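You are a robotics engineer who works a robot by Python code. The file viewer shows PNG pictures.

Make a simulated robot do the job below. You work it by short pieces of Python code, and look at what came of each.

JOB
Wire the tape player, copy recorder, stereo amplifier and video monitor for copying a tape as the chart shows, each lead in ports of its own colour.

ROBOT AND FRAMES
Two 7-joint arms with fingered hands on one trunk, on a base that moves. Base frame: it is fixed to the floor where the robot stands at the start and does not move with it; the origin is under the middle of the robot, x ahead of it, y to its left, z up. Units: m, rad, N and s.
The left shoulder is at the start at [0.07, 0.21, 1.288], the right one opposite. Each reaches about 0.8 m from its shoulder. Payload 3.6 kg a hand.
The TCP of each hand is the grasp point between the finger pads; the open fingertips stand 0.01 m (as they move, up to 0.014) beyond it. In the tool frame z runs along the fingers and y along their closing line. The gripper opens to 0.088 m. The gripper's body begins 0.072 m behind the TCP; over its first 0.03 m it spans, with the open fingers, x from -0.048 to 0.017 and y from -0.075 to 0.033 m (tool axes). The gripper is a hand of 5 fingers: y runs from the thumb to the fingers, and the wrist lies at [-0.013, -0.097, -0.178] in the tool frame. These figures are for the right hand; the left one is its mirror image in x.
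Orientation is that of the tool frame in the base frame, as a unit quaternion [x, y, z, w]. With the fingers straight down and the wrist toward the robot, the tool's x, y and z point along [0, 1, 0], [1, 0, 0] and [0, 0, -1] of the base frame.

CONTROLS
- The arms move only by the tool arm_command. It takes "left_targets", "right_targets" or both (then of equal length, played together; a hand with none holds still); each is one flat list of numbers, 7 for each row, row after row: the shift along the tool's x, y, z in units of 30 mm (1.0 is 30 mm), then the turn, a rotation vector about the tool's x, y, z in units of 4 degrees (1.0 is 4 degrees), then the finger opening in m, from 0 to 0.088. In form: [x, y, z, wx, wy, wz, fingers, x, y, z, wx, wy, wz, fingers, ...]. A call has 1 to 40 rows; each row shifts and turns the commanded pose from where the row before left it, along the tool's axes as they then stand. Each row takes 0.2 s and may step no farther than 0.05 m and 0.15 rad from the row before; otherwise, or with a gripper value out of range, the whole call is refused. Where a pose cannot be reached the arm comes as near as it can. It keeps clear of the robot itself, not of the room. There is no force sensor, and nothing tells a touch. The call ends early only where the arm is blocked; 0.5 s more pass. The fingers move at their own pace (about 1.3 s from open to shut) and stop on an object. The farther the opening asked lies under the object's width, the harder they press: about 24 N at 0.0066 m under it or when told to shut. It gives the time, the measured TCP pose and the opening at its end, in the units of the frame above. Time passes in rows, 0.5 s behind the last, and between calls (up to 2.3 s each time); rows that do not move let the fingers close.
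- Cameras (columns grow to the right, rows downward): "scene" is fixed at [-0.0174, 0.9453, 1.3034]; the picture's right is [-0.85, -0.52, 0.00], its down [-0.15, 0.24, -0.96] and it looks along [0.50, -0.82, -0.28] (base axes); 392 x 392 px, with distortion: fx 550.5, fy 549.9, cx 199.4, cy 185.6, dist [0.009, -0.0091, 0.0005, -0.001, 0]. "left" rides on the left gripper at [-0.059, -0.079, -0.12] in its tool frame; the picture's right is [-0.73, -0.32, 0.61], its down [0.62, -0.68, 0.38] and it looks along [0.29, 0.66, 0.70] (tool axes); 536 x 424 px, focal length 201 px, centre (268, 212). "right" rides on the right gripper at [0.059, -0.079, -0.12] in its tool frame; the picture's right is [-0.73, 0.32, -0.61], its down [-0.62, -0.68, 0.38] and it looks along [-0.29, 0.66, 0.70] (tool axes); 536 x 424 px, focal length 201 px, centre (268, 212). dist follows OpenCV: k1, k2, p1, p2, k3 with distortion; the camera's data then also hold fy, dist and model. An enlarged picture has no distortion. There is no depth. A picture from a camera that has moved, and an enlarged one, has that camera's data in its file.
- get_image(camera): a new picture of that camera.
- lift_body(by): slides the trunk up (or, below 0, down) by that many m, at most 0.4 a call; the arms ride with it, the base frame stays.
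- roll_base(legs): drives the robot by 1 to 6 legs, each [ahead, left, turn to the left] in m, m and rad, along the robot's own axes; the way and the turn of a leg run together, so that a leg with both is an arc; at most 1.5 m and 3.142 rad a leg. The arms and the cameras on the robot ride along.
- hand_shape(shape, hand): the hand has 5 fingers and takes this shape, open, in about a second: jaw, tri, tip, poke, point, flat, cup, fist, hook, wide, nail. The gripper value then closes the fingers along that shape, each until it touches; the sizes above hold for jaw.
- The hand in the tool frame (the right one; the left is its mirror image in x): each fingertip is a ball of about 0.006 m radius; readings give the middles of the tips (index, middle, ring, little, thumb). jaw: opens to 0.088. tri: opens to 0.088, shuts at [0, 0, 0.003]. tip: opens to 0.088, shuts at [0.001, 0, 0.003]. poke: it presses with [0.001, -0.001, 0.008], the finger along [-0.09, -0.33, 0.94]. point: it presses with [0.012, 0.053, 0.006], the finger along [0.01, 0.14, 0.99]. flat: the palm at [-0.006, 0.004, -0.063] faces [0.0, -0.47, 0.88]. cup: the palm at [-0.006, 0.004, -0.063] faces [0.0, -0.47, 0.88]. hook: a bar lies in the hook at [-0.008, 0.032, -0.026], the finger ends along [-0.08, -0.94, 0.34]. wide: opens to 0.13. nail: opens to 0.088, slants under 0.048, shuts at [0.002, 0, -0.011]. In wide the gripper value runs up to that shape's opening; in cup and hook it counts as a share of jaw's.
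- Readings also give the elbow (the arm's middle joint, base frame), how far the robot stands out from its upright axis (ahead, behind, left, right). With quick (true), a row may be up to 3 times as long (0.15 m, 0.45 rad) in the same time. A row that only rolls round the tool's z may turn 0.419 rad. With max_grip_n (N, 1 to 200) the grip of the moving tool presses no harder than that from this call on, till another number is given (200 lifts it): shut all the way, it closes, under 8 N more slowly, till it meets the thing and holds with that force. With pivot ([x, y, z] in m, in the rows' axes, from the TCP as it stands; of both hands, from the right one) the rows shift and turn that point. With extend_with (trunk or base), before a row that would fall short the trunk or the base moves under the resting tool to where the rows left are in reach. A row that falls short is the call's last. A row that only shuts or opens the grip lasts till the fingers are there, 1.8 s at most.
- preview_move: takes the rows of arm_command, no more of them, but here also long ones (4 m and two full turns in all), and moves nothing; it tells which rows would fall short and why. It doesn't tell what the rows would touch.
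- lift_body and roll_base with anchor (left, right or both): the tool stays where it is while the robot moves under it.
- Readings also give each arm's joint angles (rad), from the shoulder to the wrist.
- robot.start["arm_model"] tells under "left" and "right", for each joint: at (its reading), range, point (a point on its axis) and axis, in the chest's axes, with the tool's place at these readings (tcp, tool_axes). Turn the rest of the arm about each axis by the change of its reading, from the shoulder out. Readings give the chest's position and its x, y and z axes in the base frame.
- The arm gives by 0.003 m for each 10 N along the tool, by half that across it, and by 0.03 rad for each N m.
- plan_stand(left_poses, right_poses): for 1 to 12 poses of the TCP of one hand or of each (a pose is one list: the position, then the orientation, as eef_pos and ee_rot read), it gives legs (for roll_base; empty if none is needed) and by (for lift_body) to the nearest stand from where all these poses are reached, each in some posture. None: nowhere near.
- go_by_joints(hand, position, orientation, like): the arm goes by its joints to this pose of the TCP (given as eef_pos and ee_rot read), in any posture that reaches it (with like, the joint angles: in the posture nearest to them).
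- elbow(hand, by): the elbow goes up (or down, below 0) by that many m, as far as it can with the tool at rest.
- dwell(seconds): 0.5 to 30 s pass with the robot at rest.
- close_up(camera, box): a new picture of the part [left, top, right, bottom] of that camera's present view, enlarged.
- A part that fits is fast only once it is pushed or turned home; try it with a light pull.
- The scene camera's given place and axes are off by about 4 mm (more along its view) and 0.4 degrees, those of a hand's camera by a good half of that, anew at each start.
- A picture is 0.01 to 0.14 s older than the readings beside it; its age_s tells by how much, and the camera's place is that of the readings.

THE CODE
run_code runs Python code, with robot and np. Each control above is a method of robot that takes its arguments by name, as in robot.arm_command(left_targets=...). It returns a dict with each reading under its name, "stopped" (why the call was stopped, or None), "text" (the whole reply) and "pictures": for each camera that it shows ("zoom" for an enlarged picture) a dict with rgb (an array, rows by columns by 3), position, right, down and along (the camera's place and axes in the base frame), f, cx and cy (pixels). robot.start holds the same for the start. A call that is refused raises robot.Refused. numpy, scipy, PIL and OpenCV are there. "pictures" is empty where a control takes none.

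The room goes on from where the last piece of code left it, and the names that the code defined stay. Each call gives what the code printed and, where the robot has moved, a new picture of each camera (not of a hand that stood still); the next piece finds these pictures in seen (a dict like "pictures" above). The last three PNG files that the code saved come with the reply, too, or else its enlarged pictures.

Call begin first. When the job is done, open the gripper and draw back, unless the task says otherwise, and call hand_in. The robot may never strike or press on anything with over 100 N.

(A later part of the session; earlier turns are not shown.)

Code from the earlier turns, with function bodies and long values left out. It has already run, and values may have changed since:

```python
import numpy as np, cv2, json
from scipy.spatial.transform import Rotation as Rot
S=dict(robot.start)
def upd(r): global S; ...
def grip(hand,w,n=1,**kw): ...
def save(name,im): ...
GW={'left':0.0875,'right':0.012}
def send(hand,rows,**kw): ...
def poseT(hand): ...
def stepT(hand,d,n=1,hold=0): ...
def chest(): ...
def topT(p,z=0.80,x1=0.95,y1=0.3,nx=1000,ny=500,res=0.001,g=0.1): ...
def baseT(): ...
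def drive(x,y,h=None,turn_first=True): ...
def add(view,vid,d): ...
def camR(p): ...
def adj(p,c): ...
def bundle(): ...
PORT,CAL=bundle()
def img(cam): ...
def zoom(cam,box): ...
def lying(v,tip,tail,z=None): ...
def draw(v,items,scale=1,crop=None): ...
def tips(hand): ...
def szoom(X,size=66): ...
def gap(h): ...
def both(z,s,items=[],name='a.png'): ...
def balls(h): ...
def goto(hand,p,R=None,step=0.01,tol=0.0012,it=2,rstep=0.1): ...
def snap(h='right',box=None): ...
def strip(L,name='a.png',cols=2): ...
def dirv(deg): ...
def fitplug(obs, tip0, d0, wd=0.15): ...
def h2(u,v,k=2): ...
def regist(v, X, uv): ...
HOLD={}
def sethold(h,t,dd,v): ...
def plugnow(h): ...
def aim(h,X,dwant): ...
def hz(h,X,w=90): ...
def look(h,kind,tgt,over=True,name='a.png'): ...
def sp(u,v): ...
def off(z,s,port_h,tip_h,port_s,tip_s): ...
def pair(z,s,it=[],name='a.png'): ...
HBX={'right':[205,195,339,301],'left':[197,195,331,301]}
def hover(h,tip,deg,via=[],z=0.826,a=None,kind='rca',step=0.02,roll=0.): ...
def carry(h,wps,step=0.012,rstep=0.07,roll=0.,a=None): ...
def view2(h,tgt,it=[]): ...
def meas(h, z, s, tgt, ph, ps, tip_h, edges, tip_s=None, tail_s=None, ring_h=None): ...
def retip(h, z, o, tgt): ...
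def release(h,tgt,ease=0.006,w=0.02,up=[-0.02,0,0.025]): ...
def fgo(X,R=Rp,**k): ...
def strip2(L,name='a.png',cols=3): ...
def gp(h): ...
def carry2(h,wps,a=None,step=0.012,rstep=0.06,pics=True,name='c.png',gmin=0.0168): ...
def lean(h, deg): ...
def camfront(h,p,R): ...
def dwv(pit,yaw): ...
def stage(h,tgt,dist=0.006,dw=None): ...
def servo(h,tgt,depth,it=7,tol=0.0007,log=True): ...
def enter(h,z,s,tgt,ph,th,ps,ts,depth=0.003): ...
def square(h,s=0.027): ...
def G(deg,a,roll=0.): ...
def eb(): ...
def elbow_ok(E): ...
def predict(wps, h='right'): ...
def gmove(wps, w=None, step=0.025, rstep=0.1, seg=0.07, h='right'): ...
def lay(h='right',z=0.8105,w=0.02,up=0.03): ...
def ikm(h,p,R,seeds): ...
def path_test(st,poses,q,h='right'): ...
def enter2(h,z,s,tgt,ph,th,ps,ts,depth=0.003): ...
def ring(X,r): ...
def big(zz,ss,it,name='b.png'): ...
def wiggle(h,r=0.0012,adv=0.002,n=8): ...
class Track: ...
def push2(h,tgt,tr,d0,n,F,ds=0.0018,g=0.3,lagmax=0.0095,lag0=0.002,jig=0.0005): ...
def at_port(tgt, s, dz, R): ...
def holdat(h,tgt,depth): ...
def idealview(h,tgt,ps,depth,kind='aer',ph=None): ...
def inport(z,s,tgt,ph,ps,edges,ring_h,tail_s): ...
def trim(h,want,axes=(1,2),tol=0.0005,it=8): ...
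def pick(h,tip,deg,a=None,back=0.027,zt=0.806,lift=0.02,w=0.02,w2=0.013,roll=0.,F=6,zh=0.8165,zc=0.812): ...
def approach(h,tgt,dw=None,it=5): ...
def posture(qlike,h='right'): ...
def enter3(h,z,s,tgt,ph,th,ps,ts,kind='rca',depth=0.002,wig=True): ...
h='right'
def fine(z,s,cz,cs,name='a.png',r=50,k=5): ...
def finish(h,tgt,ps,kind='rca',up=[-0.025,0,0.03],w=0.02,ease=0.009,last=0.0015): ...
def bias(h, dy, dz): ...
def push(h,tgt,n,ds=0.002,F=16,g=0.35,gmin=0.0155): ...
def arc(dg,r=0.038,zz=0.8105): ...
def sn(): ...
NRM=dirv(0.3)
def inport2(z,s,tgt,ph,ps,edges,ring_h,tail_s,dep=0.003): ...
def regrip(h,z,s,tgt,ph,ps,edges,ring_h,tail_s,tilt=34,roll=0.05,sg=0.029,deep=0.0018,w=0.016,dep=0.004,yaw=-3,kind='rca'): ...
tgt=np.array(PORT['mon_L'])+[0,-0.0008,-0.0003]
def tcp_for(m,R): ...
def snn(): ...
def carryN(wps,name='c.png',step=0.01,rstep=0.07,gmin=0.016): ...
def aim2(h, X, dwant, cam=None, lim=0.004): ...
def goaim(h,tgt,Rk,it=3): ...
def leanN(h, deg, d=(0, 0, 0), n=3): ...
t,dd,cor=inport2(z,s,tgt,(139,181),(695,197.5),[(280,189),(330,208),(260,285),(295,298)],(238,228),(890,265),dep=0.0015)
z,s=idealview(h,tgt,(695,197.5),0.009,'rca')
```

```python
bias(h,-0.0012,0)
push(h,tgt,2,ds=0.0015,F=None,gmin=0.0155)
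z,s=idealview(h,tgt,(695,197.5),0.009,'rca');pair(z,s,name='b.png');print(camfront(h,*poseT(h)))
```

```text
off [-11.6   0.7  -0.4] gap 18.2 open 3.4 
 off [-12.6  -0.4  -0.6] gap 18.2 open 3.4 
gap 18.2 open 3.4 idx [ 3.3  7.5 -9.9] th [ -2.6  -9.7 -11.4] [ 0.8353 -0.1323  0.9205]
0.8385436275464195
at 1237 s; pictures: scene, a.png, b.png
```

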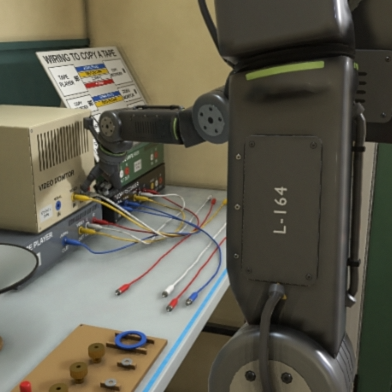

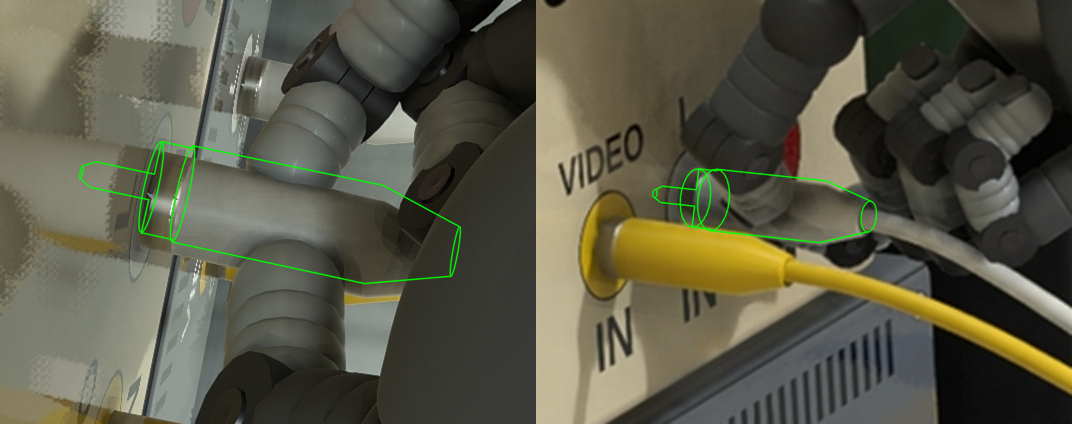

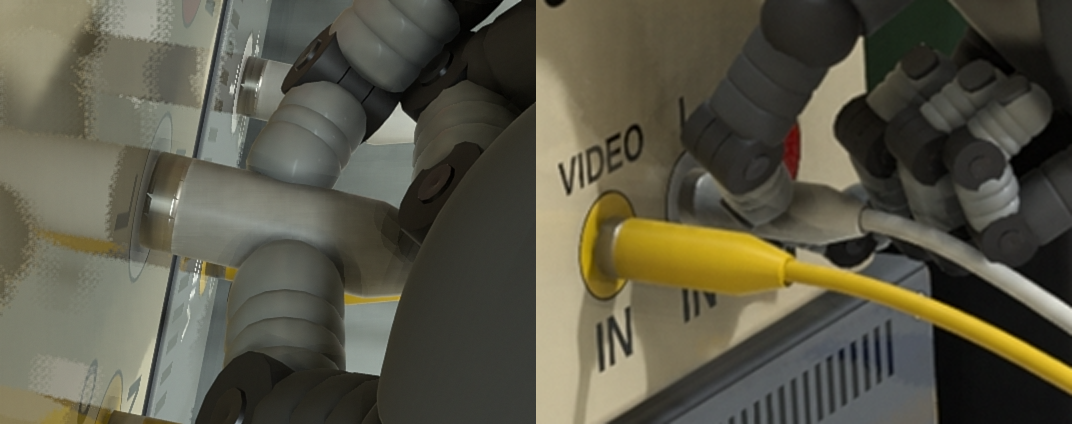

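```python
def finishN(h,tgt,ease=0.011,w=0.021,last=0.0):
    R=poseT(h)[1];u=np.cross(R[:,1],NRM);u*=np.sign(u[2])/np.linalg.norm(u)
    if last: stepT(h,NRM*last,n=1,hold=2);print(np.round((tgt-plugnow(h)[0])*1000,1),gap(h))
    grip(h,0.0,max_grip_n=10)
    stepT(h,-NRM*ease,n=2,hold=1);print('eased',np.round((tgt-plugnow(h)[0])*1000,1))
    GW[h]=w;grip(h,w)
    stepT(h,u*0.016-NRM*0.005,n=3);stepT(h,u*0.012-NRM*0.025,n=3,hold=2)
    z=hz(h,tgt+[-0.015,0,0]);s=szoom(tgt+[-0.02,0,0]);pair(z,s,name='b.png');return z,s
z,s=finishN(h,tgt)
gmove([([0.74,-0.12,0.96],G(0,33,0.3)),([0.70,-0.04,0.93],G(12,32))],w=0.024)
r=upd(robot.lift_body(by=-0.05,anchor='right'));print(r['stopped'],chest()[0])
gmove([([0.63,0.01,0.88],G(45,30))],w=0.024)
upd(robot.dwell(seconds=0.5))
v=img(h);save('a.png',topT(v,z=0.803,x1=0.88,y1=0.2,nx=1000,ny=820,res=0.0005,g=0.05))
```

```text
eased [-8.2 -1.4 -1.1]
at [ 0.701  -0.041   0.9288] [ 1.  -1.  -1.2] [ 0.3 -0.   0.5] elbow [ 0.2894 -0.0017  1.0653] [-0.017, 0.346, -0.117, 1.761, -0.321, -1.187, 1.796]
None [0.1288 0.3443 1.3042]
at [0.6308 0.0098 0.8806] [ 0.8 -0.2  0.6] [-0.  -0.1  0.3] elbow [ 0.2133 -0.0787  1.0582] [-0.309, 0.627, -0.152, 2.016, 0.026, -0.892, 1.496]
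at 1251 s; pictures: scene, right, left, b.png, a.png
```

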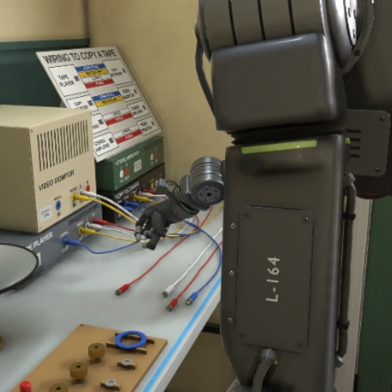

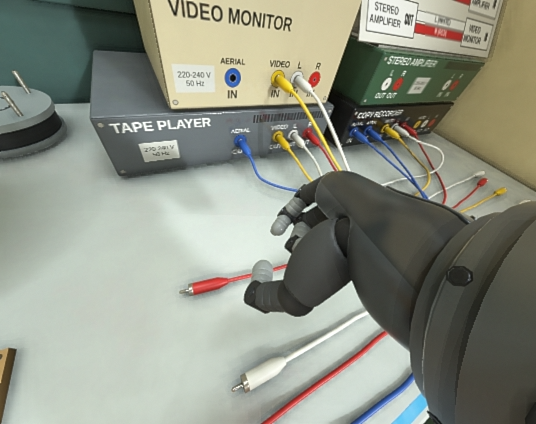

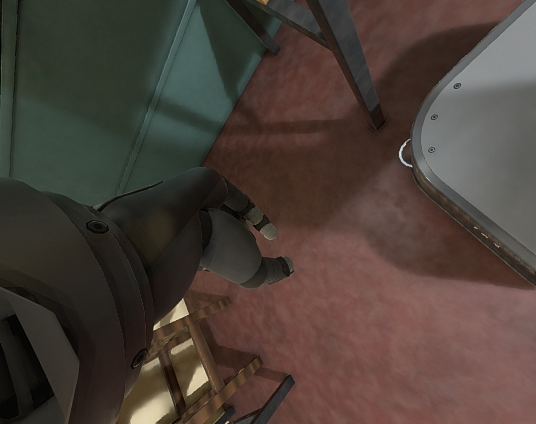

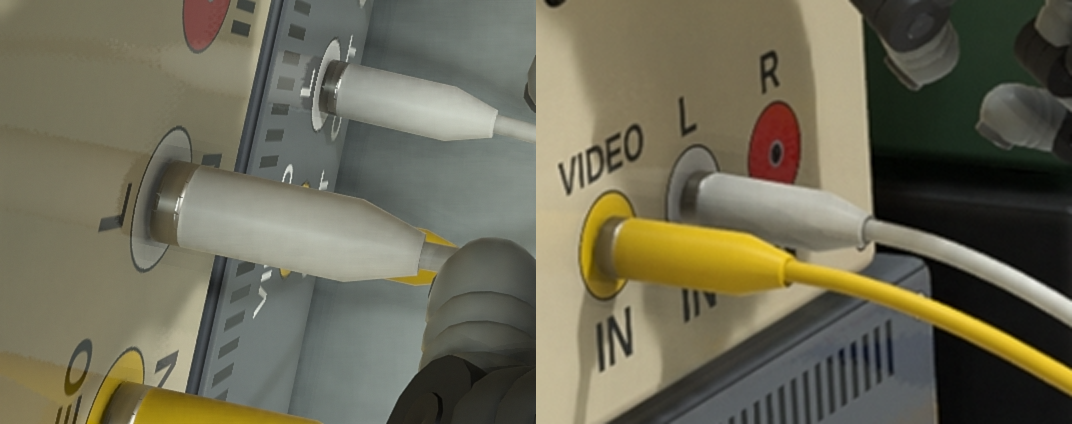

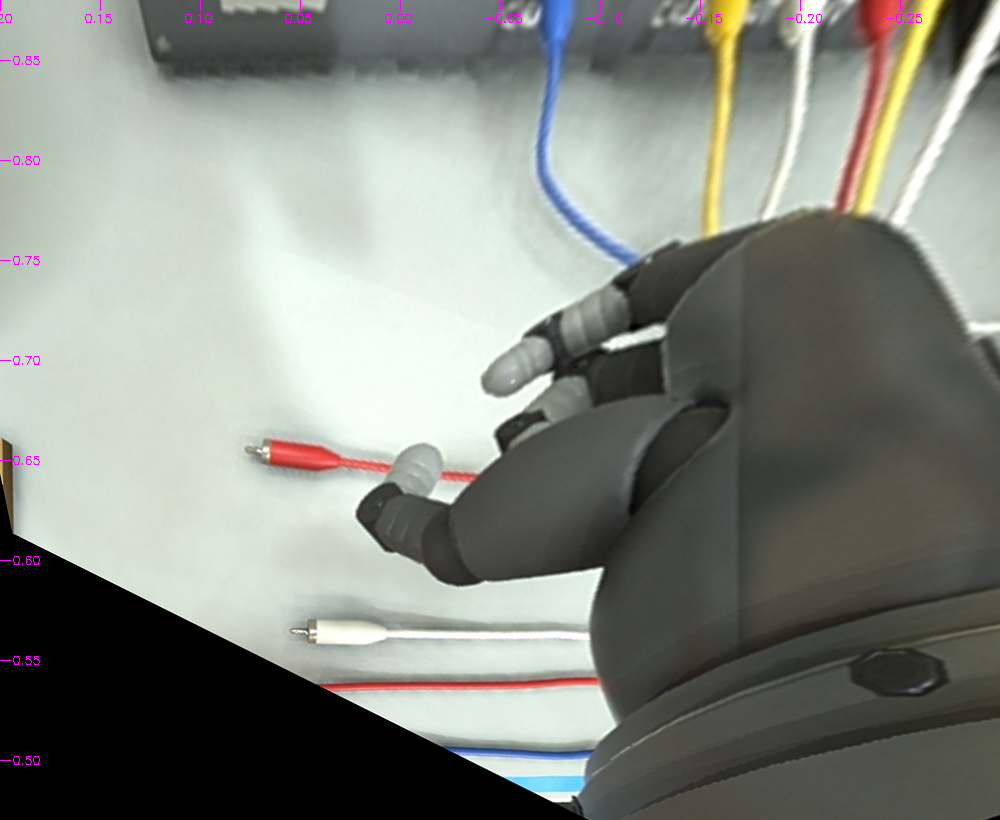

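```python
print(poseT(h), tips(h))
```

```text
(array([0.6308, 0.0099, 0.8805]), array([[ 0.61  ,  0.7106,  0.3507],
       [ 0.6147, -0.7036,  0.3565],
       [ 0.5001, -0.0019, -0.866 ]])) (array([ 0.6413, -0.0053,  0.8901]), array([0.6146, 0.0208, 0.8901]))
at 1251 s; pictures: none, as the robot has not moved
```

```python
v=img(h);save('a.png',cv2.resize(v['rgb'],None,fx=2,fy=2,interpolation=cv2.INTER_CUBIC))
s=img('scene');save('b.png',cv2.resize(s['rgb'],None,fx=2.5,fy=2.5,interpolation=cv2.INTER_CUBIC))
```

```text
at 1251 s; pictures: a.png, b.png
```

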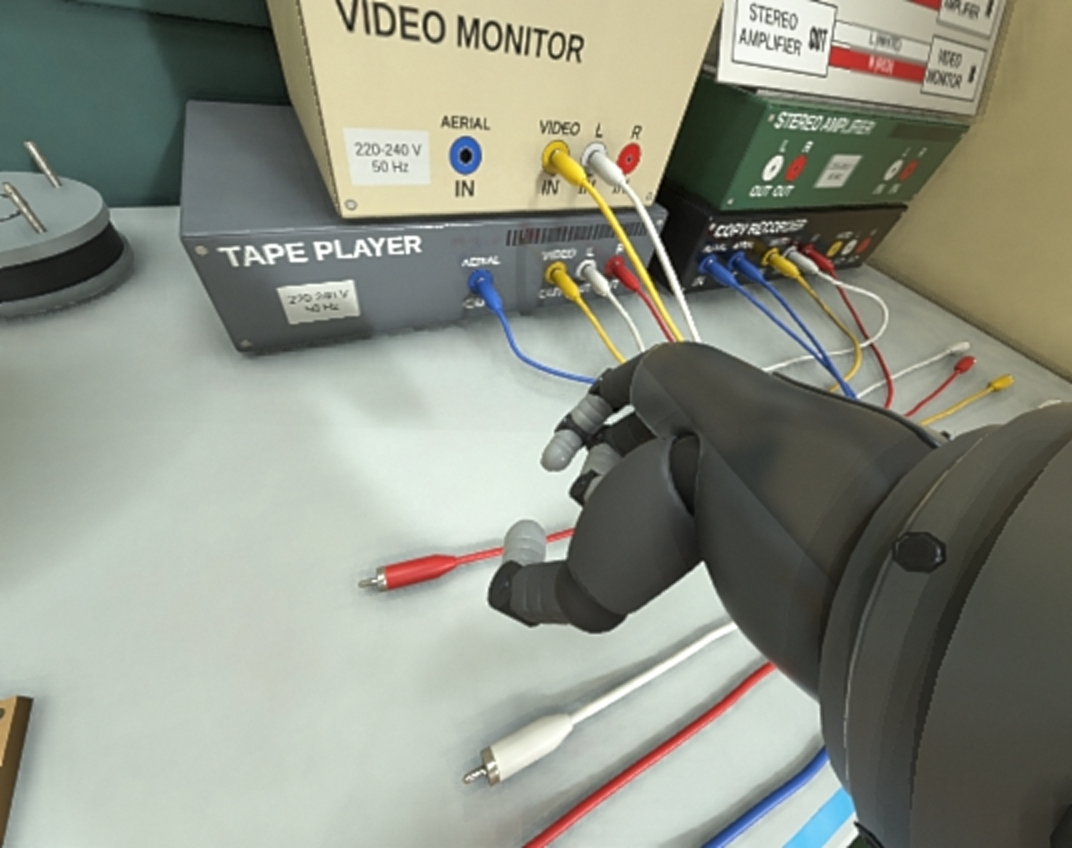

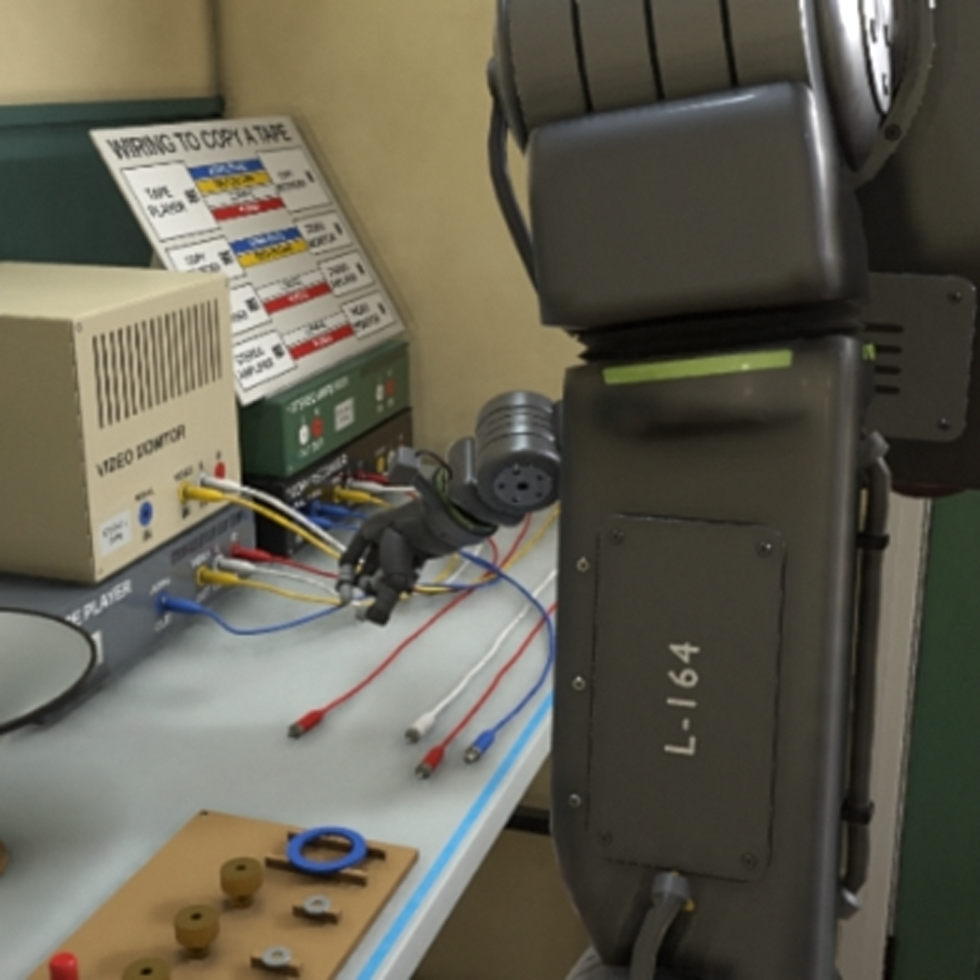

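```python
a,b,d=lying(v,(179.5,291.5),(229,280.5))
deg=np.degrees(np.arctan2(d[1],d[0]))
R=G(deg,35);g=a-d*0.028
GW[h]=0.024
p=tcp_for([g[0],g[1],0.826],R)
predict([(p+[0,0,0.03],R),(p,R)])
gmove([(p+[0,0,0.03],R)])
goto(h,p,R)
z=zoom(h,HBX[h]);save('a.png',draw(z,[('rca',a,d)]));print(tips(h))
```

```text
tip [0.6545 0.0768 0.8065] tail [0.6472 0.0296 0.8065] len 0.0477 dir deg 81.2
  pred [0.651 0.054 0.846] q [ 0.15  1.   -0.79  1.67  0.8  -0.27  0.94] err 0.000 elbow [ 0.31 -0.15  1.13] 
  pred [0.651 0.054 0.816] q [ 0.19  0.95 -0.87  1.55  0.84 -0.19  0.88] err 0.000 elbow [ 0.31 -0.14  1.11] 
at [0.6513 0.0551 0.8459] [0.4 1.4 0.1] [ 0.3 -0.1 -0.3] elbow [ 0.3015 -0.1521  1.1244] [0.113, 0.991, -0.754, 1.686, 0.777, -0.276, 0.958]
right at [0.6507 0.0533 0.8155] err [-0.2 -0.4 -0.3] [-0.1  0.4  0.2] [0.175, 0.951, -0.857, 1.567, 0.827, -0.202, 0.892]
(array([0.6681, 0.0465, 0.8247]), array([0.6312, 0.0518, 0.8248]))
at 1255 s; pictures: scene, right, a.png
```

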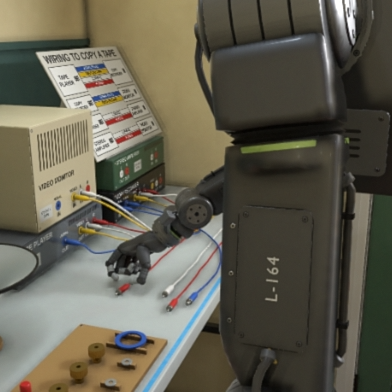

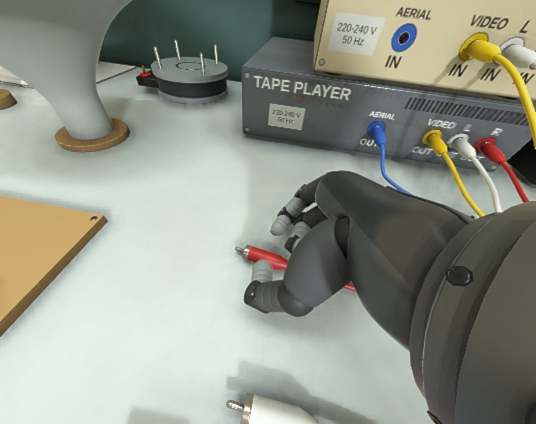

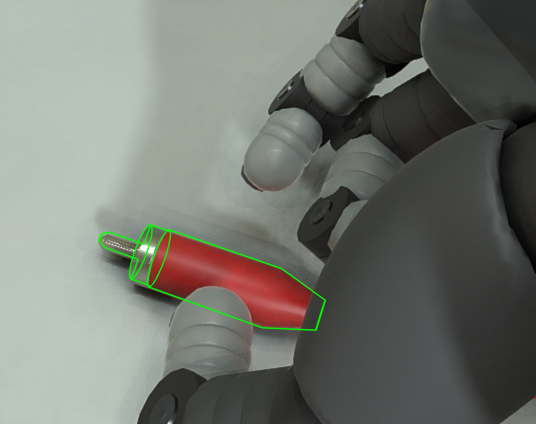

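```python
def pickN(g,R,lift=0.014):
    goto(h,tcp_for([g[0],g[1],0.8135],R),R,step=0.005)
    stepT(h,[0,0,-0.008],n=2,hold=1);print(np.round(tips(h),4))
    GW[h]=0;grip(h,0.0,max_grip_n=6);upd(robot.dwell(seconds=0.5));print(gap(h))
    stepT(h,[0,0,lift],n=3,hold=1);print(gap(h))
    grip(h,0.0,max_grip_n=11);print(gap(h))
    z=zoom(h,HBX[h]);s=szoom(poseT(h)[0]);pair(z,s)
pickN(g,R)
```

```text
right at [0.6515 0.0535 0.8028] err [ 0.5 -0.3 -0.5] [-0.  -0.2 -0.3] [0.187, 0.925, -0.885, 1.515, 0.838, -0.162, 0.874]
[[0.6681 0.0475 0.8071]
 [0.6312 0.053  0.8068]]
gap 21.2 open 7.4 idx [  3.    7.5 -10.5] th [  2.2 -13.6 -12. ]
gap 20.2 open 5.1 idx [ 3.3  7.5 -9.6] th [  2.5 -12.6 -10.9]
gap 20.2 open 4.6 idx [ 3.3  7.5 -9.6] th [  2.5 -12.6 -10.9]
at 1261 s; pictures: scene, right, a.png
```

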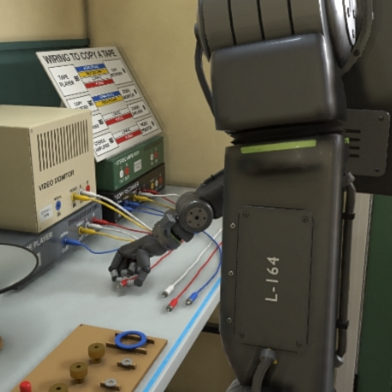

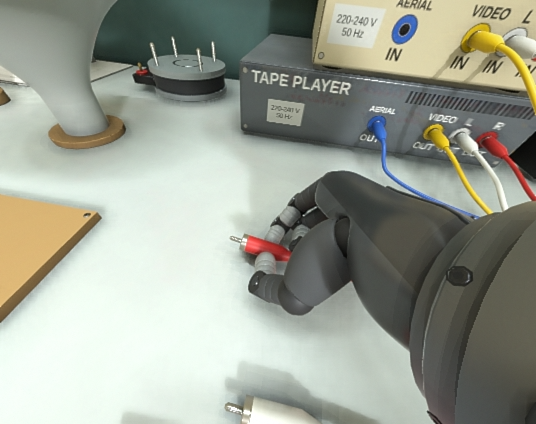

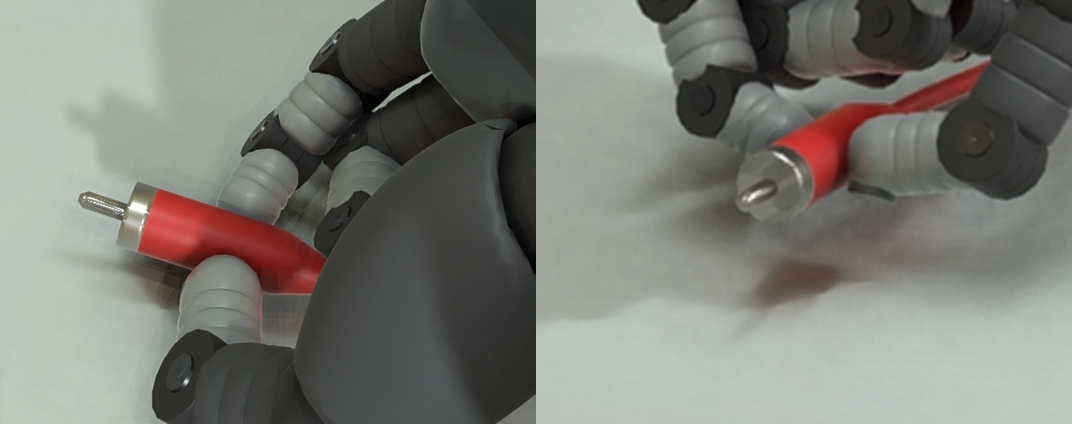

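```python
tgt=np.array(PORT['mon_R'])+[0.001,-0.001,0];print(tgt,PORT.get('mon_L'))
ok=carryN([((0.65,0.04,0.86),72,35,0),((0.655,-0.02,0.905),50,35,0.15)])
if ok:
    upd(robot.lift_body(by=0.05,anchor='right'));print(gap(h))
    ok=carryN([((0.68,-0.10,0.945),25,35,0.35),((0.72,-0.16,0.955),6,35,0.55)],name='b.png')
```

```text
[ 0.8468 -0.1696  0.9288] [ 0.8459 -0.1371  0.9286]
[0.646  0.0432 0.8598] 72 gap 18.7 open 4.7 idx [ 2.7  6.  -9.5] th [  2.5 -12.6 -10.9] [-0.089, 0.864, -0.459, 1.752, 0.539, -0.426, 1.098]
[ 0.6537 -0.0181  0.9042] 50 gap 18.7 open 4.8 idx [ 2.7  6.  -9.5] th [  2.5 -12.6 -10.9] [-0.194, 0.855, -0.187, 1.89, 0.478, -0.759, 1.428]
gap 18.7 open 4.8 idx [ 2.7  6.  -9.5] th [  2.5 -12.6 -10.9]
[ 0.6802 -0.0971  0.9476] 25 gap 18.7 open 4.8 idx [ 2.7  6.  -9.5] th [  2.5 -12.6 -10.9] [-0.086, 0.777, -0.066, 1.702, 0.541, -0.96, 1.627]
[ 0.72   -0.1563  0.9551] 6 gap 18.7 open 4.8 idx [ 2.7  6.  -9.5] th [  2.5 -12.6 -10.9] [0.136, 0.719, -0.012, 1.433, 0.634, -1.089, 1.735]
at 1271 s; pictures: scene, right, left, c.png, b.png
```

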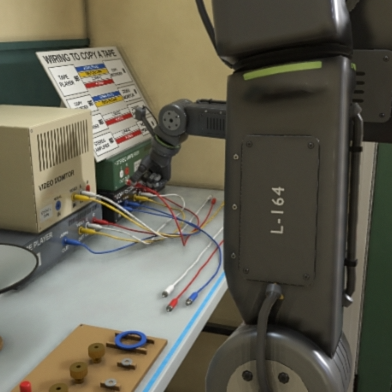

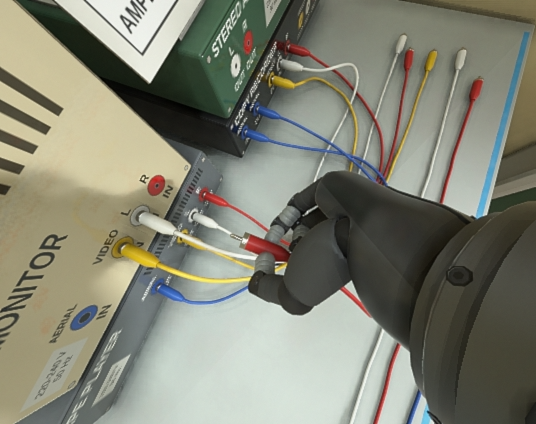

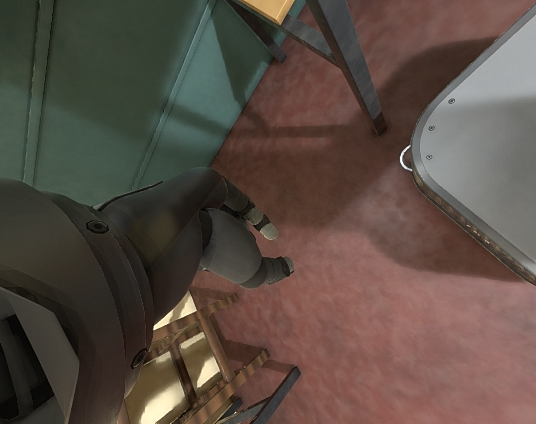

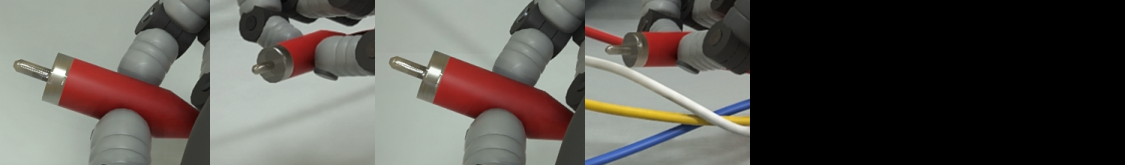

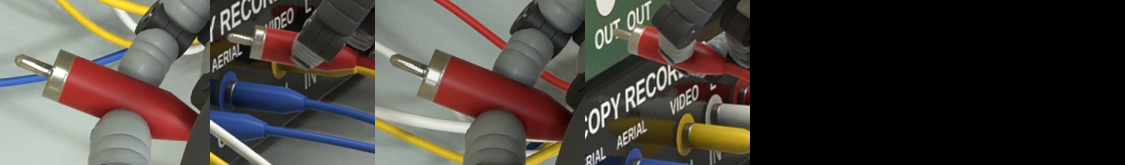

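```python
ok=carryN([((0.77,-0.170,0.94),0,35,0.6),((0.795,-0.1696,0.930),0,35,0.6)])
z=hz(h,np.mean(tips(h),0)+[0.028,0,0]);s=szoom(tgt+[-0.02,0,0]);pair(z,s,[('pt',tgt)]);print(camfront(h,*poseT(h)))
```

```text
[ 0.7703 -0.167   0.9422] 0 gap 18.7 open 4.8 idx [ 2.7  6.  -9.5] th [  2.5 -12.6 -10.9] [0.38, 0.637, -0.094, 1.127, 0.593, -1.047, 1.733]
[ 0.7966 -0.1682  0.9315] 0 gap 18.7 open 4.8 idx [ 2.7  6.  -9.5] th [  2.5 -12.6 -10.9] [0.511, 0.583, -0.131, 0.932, 0.565, -0.976, 1.677]
0.7953249576572841
at 1274 s; pictures: scene, right, c.png, a.png
```

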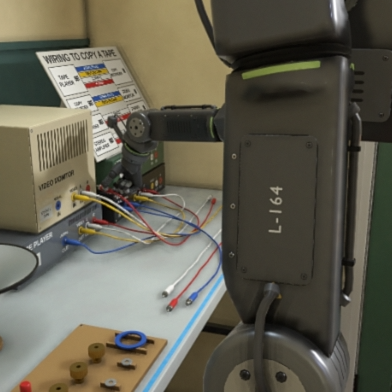

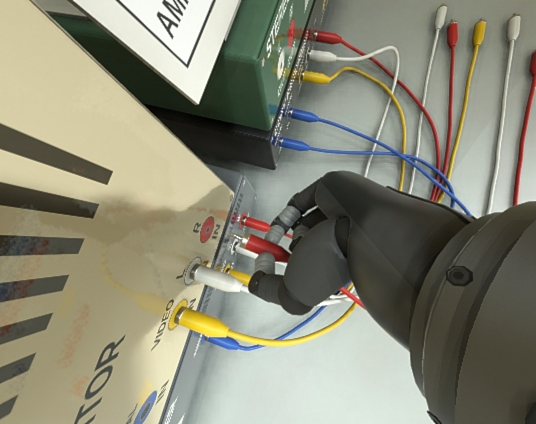

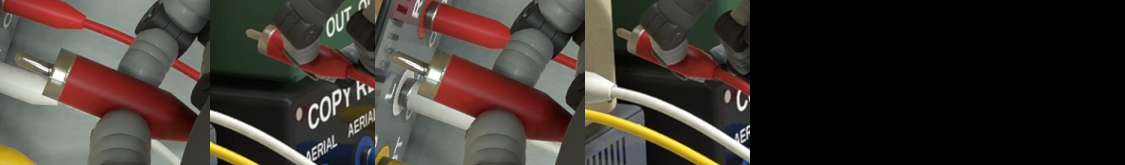

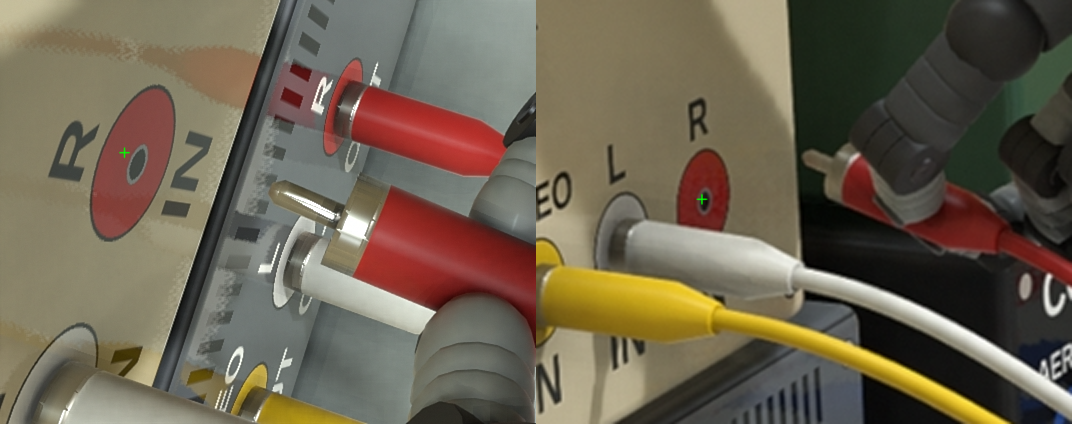

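```python
zz,ss,t,dd=meas(h,z,s,tgt,(138,164),(705,201),(271,190),[(391,186),(470,215),(354,278),(432,310)],tip_s=(803,156),tail_s=(1003,238),ring_h=(372,232))
pair(zz,ss,[('rca',t,dd)])
pk,Rk,k=aim2(h,tgt,NRM,lim=0.006);print(pk,k,np.degrees(np.arcsin(Rk[0,2])),Rk)
```

```text
tip [ 0.8251 -0.172   0.9394] yaw -4.2 pitch 14.0 maxres 0.7
offset [ 21.7   2.4 -10.6] axis-mid [-0.3 -1.7  0.7]
[ 0.8195 -0.1635  0.9149] 6 27.1300614236804 [[ 0.887  -0.0729  0.456 ]
 [-0.3078 -0.8295  0.466 ]
 [ 0.3443 -0.5537 -0.7582]]
at 1274 s; pictures: a.png
```

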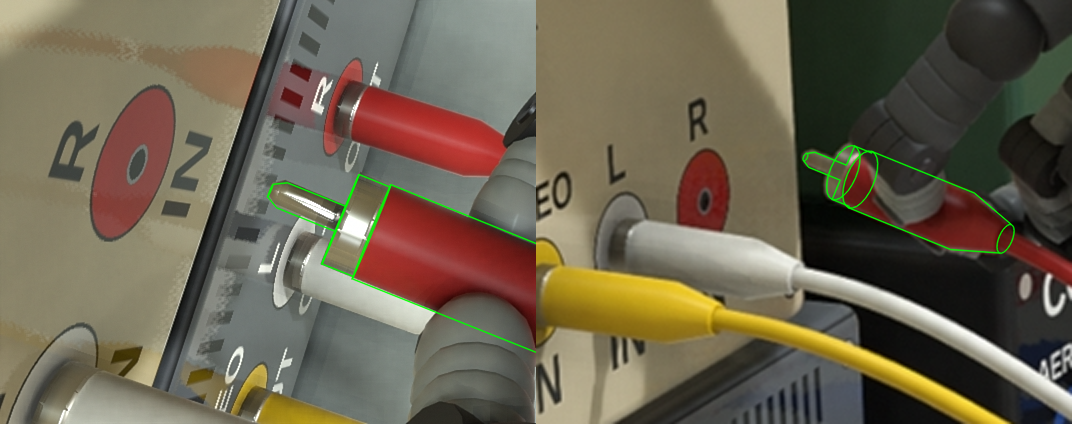

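```python
z,s=goaim(h,tgt,Rk)
```

```text
cam at touch 0.838863564378467
 off [ 4.4 -0.6  0.1] off [4.1 0.1 0. ]
pred off [4.1 0.1 0. ] gap 18.7 open 4.8 idx [ 2.7  6.  -9.5] th [  2.5 -12.6 -10.9]
at 1277 s; pictures: scene, right, a.png
```

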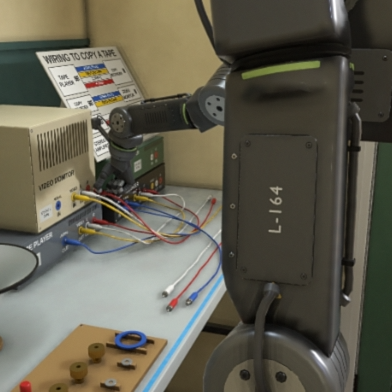

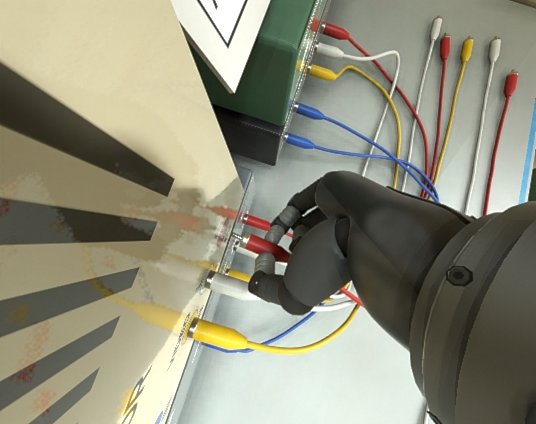

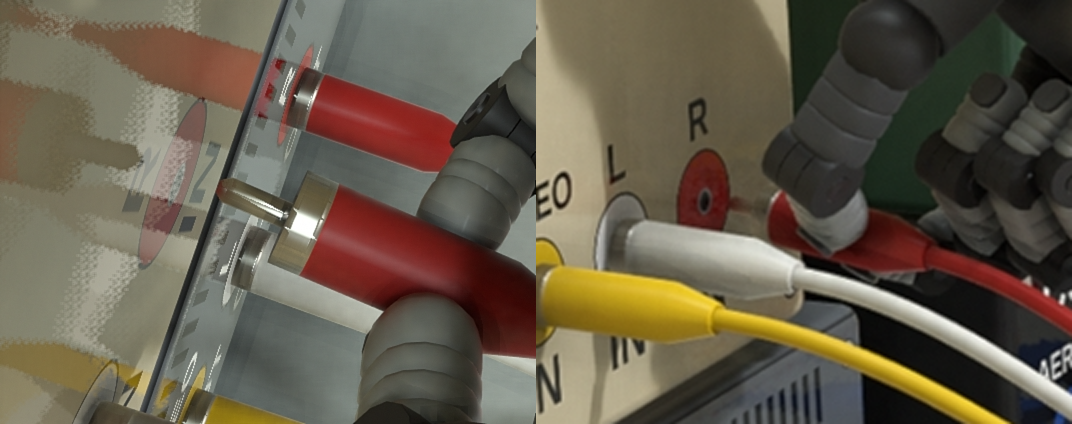

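```python
fine(z,s,(197,184),(722,203))
```

```text
at 1277 s; pictures: a.png
```

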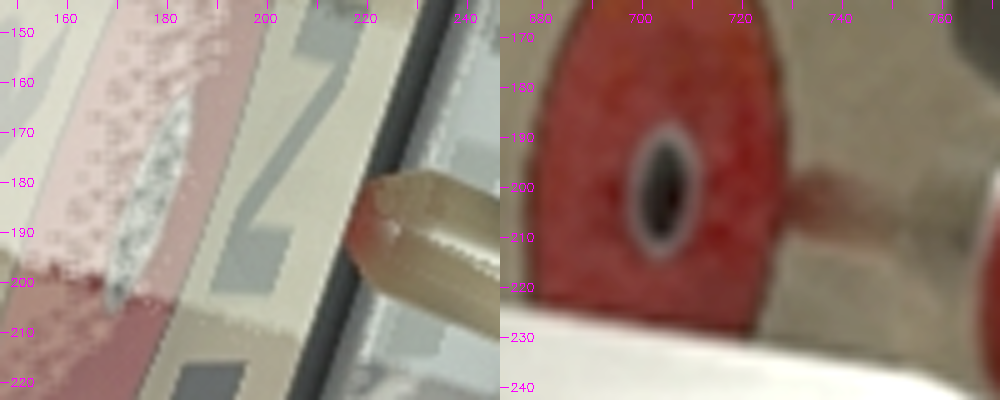

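```python
z,s=enter3(h,z,s,tgt,(177,183.5),(217,187),(705,201),(729,202.5),'rca',depth=0.003,wig=False)
```

```text
port [ 0.8458 -0.1688  0.9287] [0.0003, 0.0003] tip [ 0.8412 -0.1699  0.9285] [0.0003, 0.0003] offset mm [4.6 1.2 0.2]
 off [2.3 0.5 0.3]
[-2.9  0.1 -0.7]
gap 19.5 open 5.1 idx [  3.3   7.2 -10.3] th [  1.9 -12.2 -11.9] [ 0.8229 -0.1624  0.9158]
at 1279 s; pictures: scene, right, a.png
```

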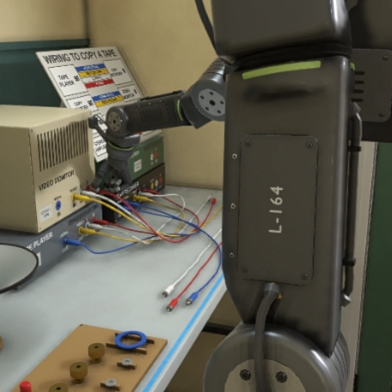

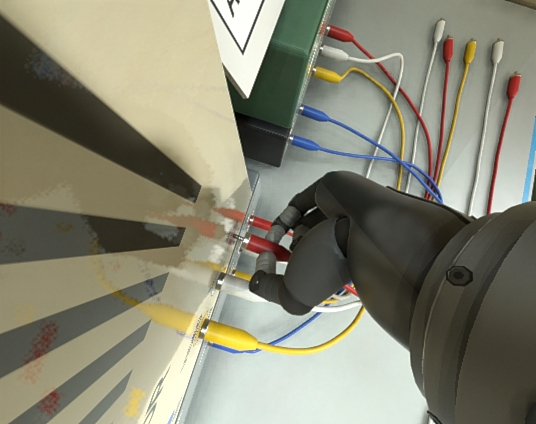

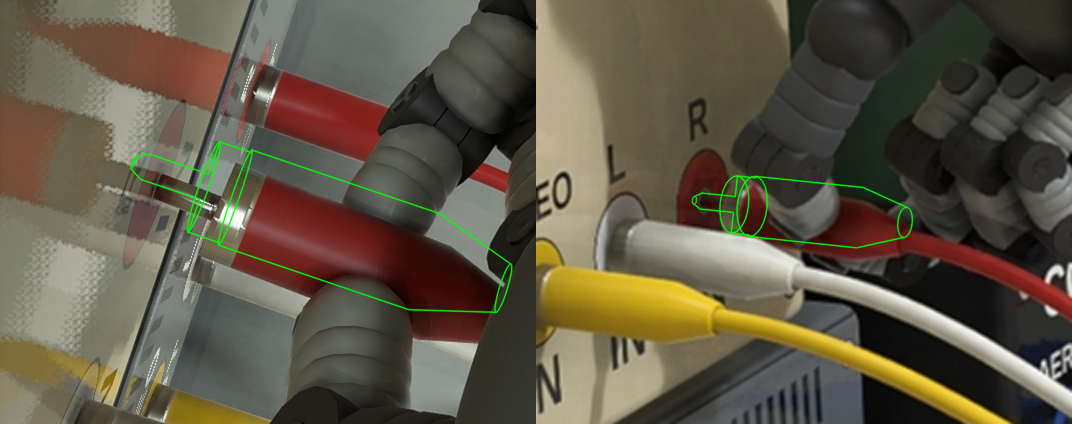

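```python
t,dd,cor=inport2(z,s,tgt,(155,184),(705,201),[(265,177),(345,205),(233,268),(303,293)],(249,222),(903,241),dep=0.002)
pair(regist(z,tgt,(155,184)),regist(s,tgt,sp(705,201)),[('rca',t,dd)]);print(camfront(h,*poseT(h)))
```

```text
tip [ 0.8483 -0.1695  0.9291] yaw -2.0 pitch 4.4 maxres 2.3
depth 1.5 s 28.2 move hand dy dz [-1.1  2.1]
0.8422408536973794
at 1279 s; pictures: a.png
```

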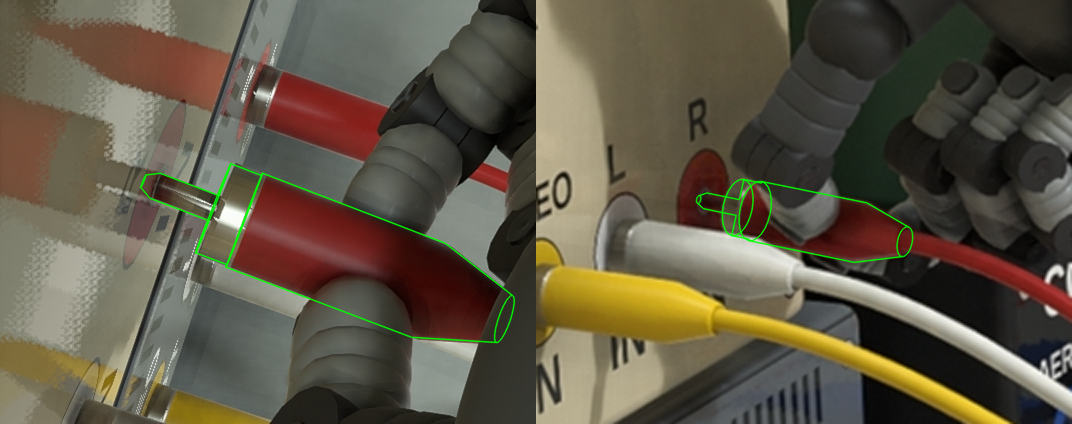

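```python
leanN(h,6,[0.0015,cor[1],cor[2]])
holdat(h,tgt,0.003)
push(h,tgt,1,ds=0.002,F=14)
z,s=idealview(h,tgt,(705,201),0.004,'rca');print(camfront(h,*poseT(h)))
```

```text
tilt 33.1770868904873 cam 0.8278744323284879 gap 19.7 open 4.1 idx [ 8.7  6.  -8.9] th [  1.9 -12.2 -11.9]
F 14 gap 19.2 open 3.7 
 off [-6.4 -0.5  0.6] gap 19.9 open 3.3 
gap 19.9 open 3.3 idx [ 4.3  6.8 -8.8] th [  0.1 -12.6 -10.8] [ 0.8261 -0.1644  0.9163]
0.8305722854792921
at 1282 s; pictures: scene, right, a.png
```

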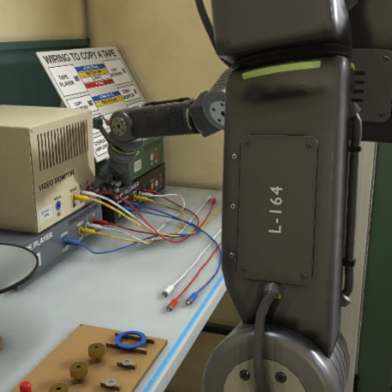

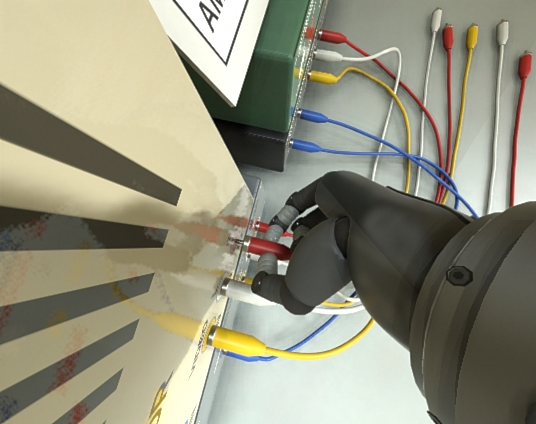

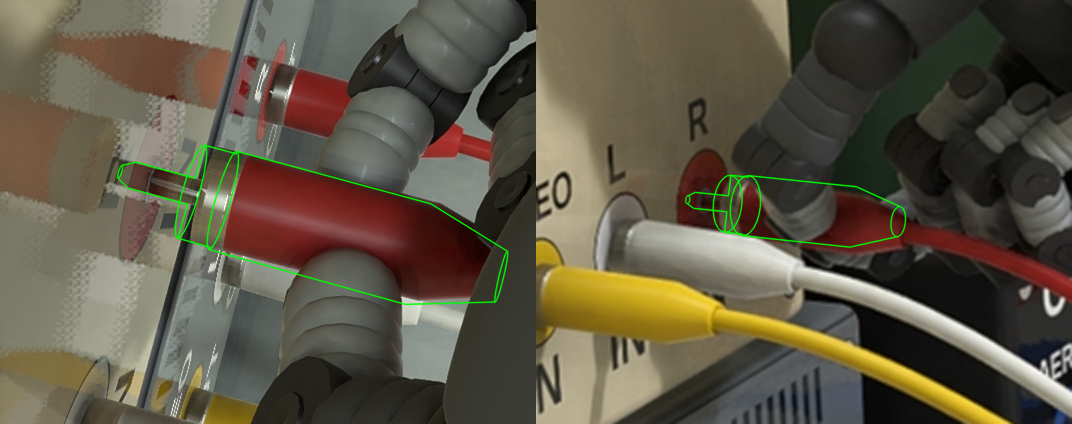

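```python
holdat(h,tgt,0.004);bias(h,0.0,0.0012)
push(h,tgt,4,ds=0.002,F=17)
z,s=idealview(h,tgt,(705,201),0.009,'rca');print(camfront(h,*poseT(h)))
```

```text
F 17 gap 17.0 open 3.2 
 off [-4.1  1.4  2. ] gap 17.5 open 3.1 
 off [-6.1  1.2 -0.1] gap 17.6 open 3.1 
 off [-6.4  1.9 -0.7] gap 17.6 open 3.1 
 off [-8.2  1.5  0.6] gap 18.9 open 3.1 
gap 18.9 open 3.1 idx [  3.7   6.3 -10.1] th [ -2.1 -11.6 -12.1] [ 0.8303 -0.1659  0.917 ]
0.8355416916643937
at 1286 s; pictures: scene, right, a.png
```

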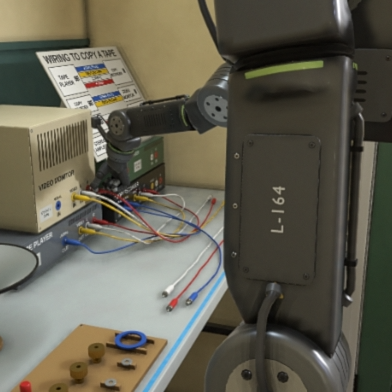

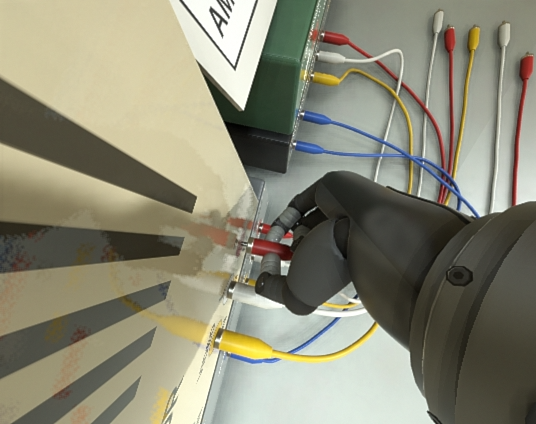

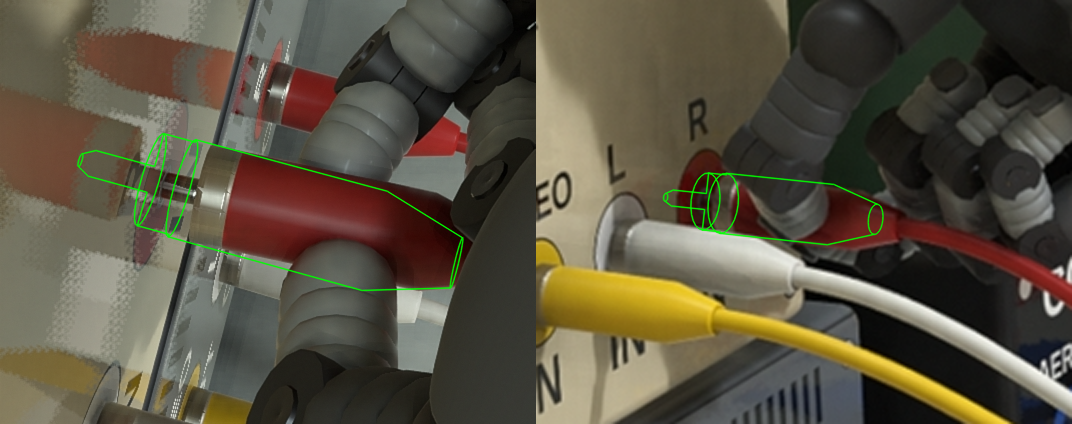

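```python
stepT(h,[0.0005,0.0015,0],n=1,hold=1)
push(h,tgt,2,ds=0.002,F=None)
z,s=idealview(h,tgt,(705,201),0.009,'rca');print(camfront(h,*poseT(h)))
```

```text
off [-10.1   0.    0.9] gap 18.9 open 3.1 
 off [-12.5  -1.    1.1] gap 17.0 open 3.1 
gap 17.0 open 3.1 idx [  3.7   6.3 -10.1] th [ -0.7 -10.  -12.1] [ 0.8346 -0.1634  0.9165]
0.8396124871309477
at 1288 s; pictures: scene, right, a.png
```

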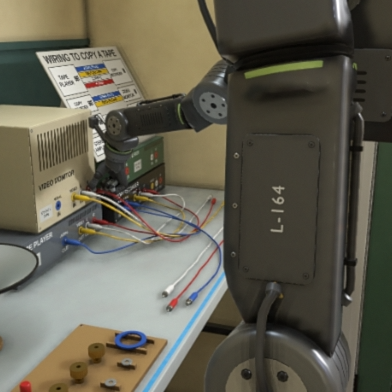

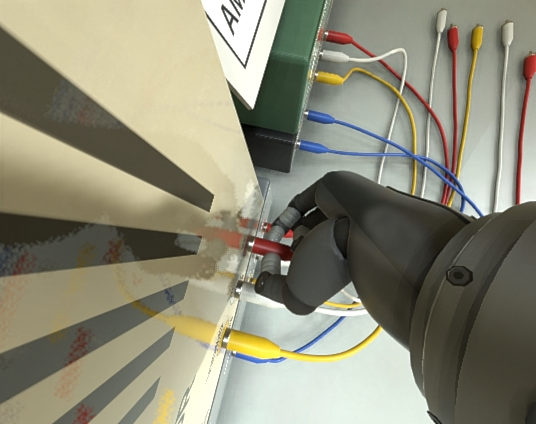

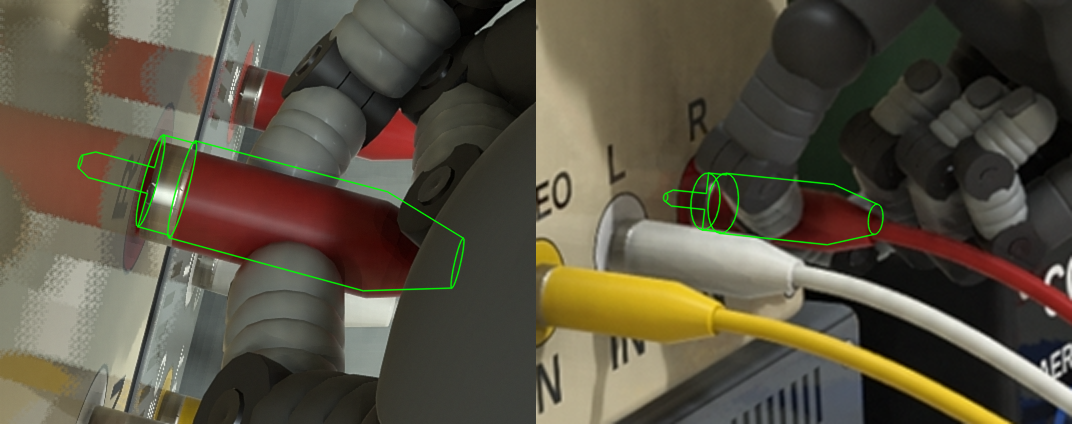

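```python
z,s=finishN(h,tgt,ease=0.009,last=0.001)
```

```text
[-12.7  -0.9   1.2] gap 17.0 open 3.4 idx [  3.7   6.3 -10.1] th [ -0.7 -10.  -12.1]
eased [-9.6 -4.5 -1. ]
at 1294 s; pictures: scene, right, b.png
```

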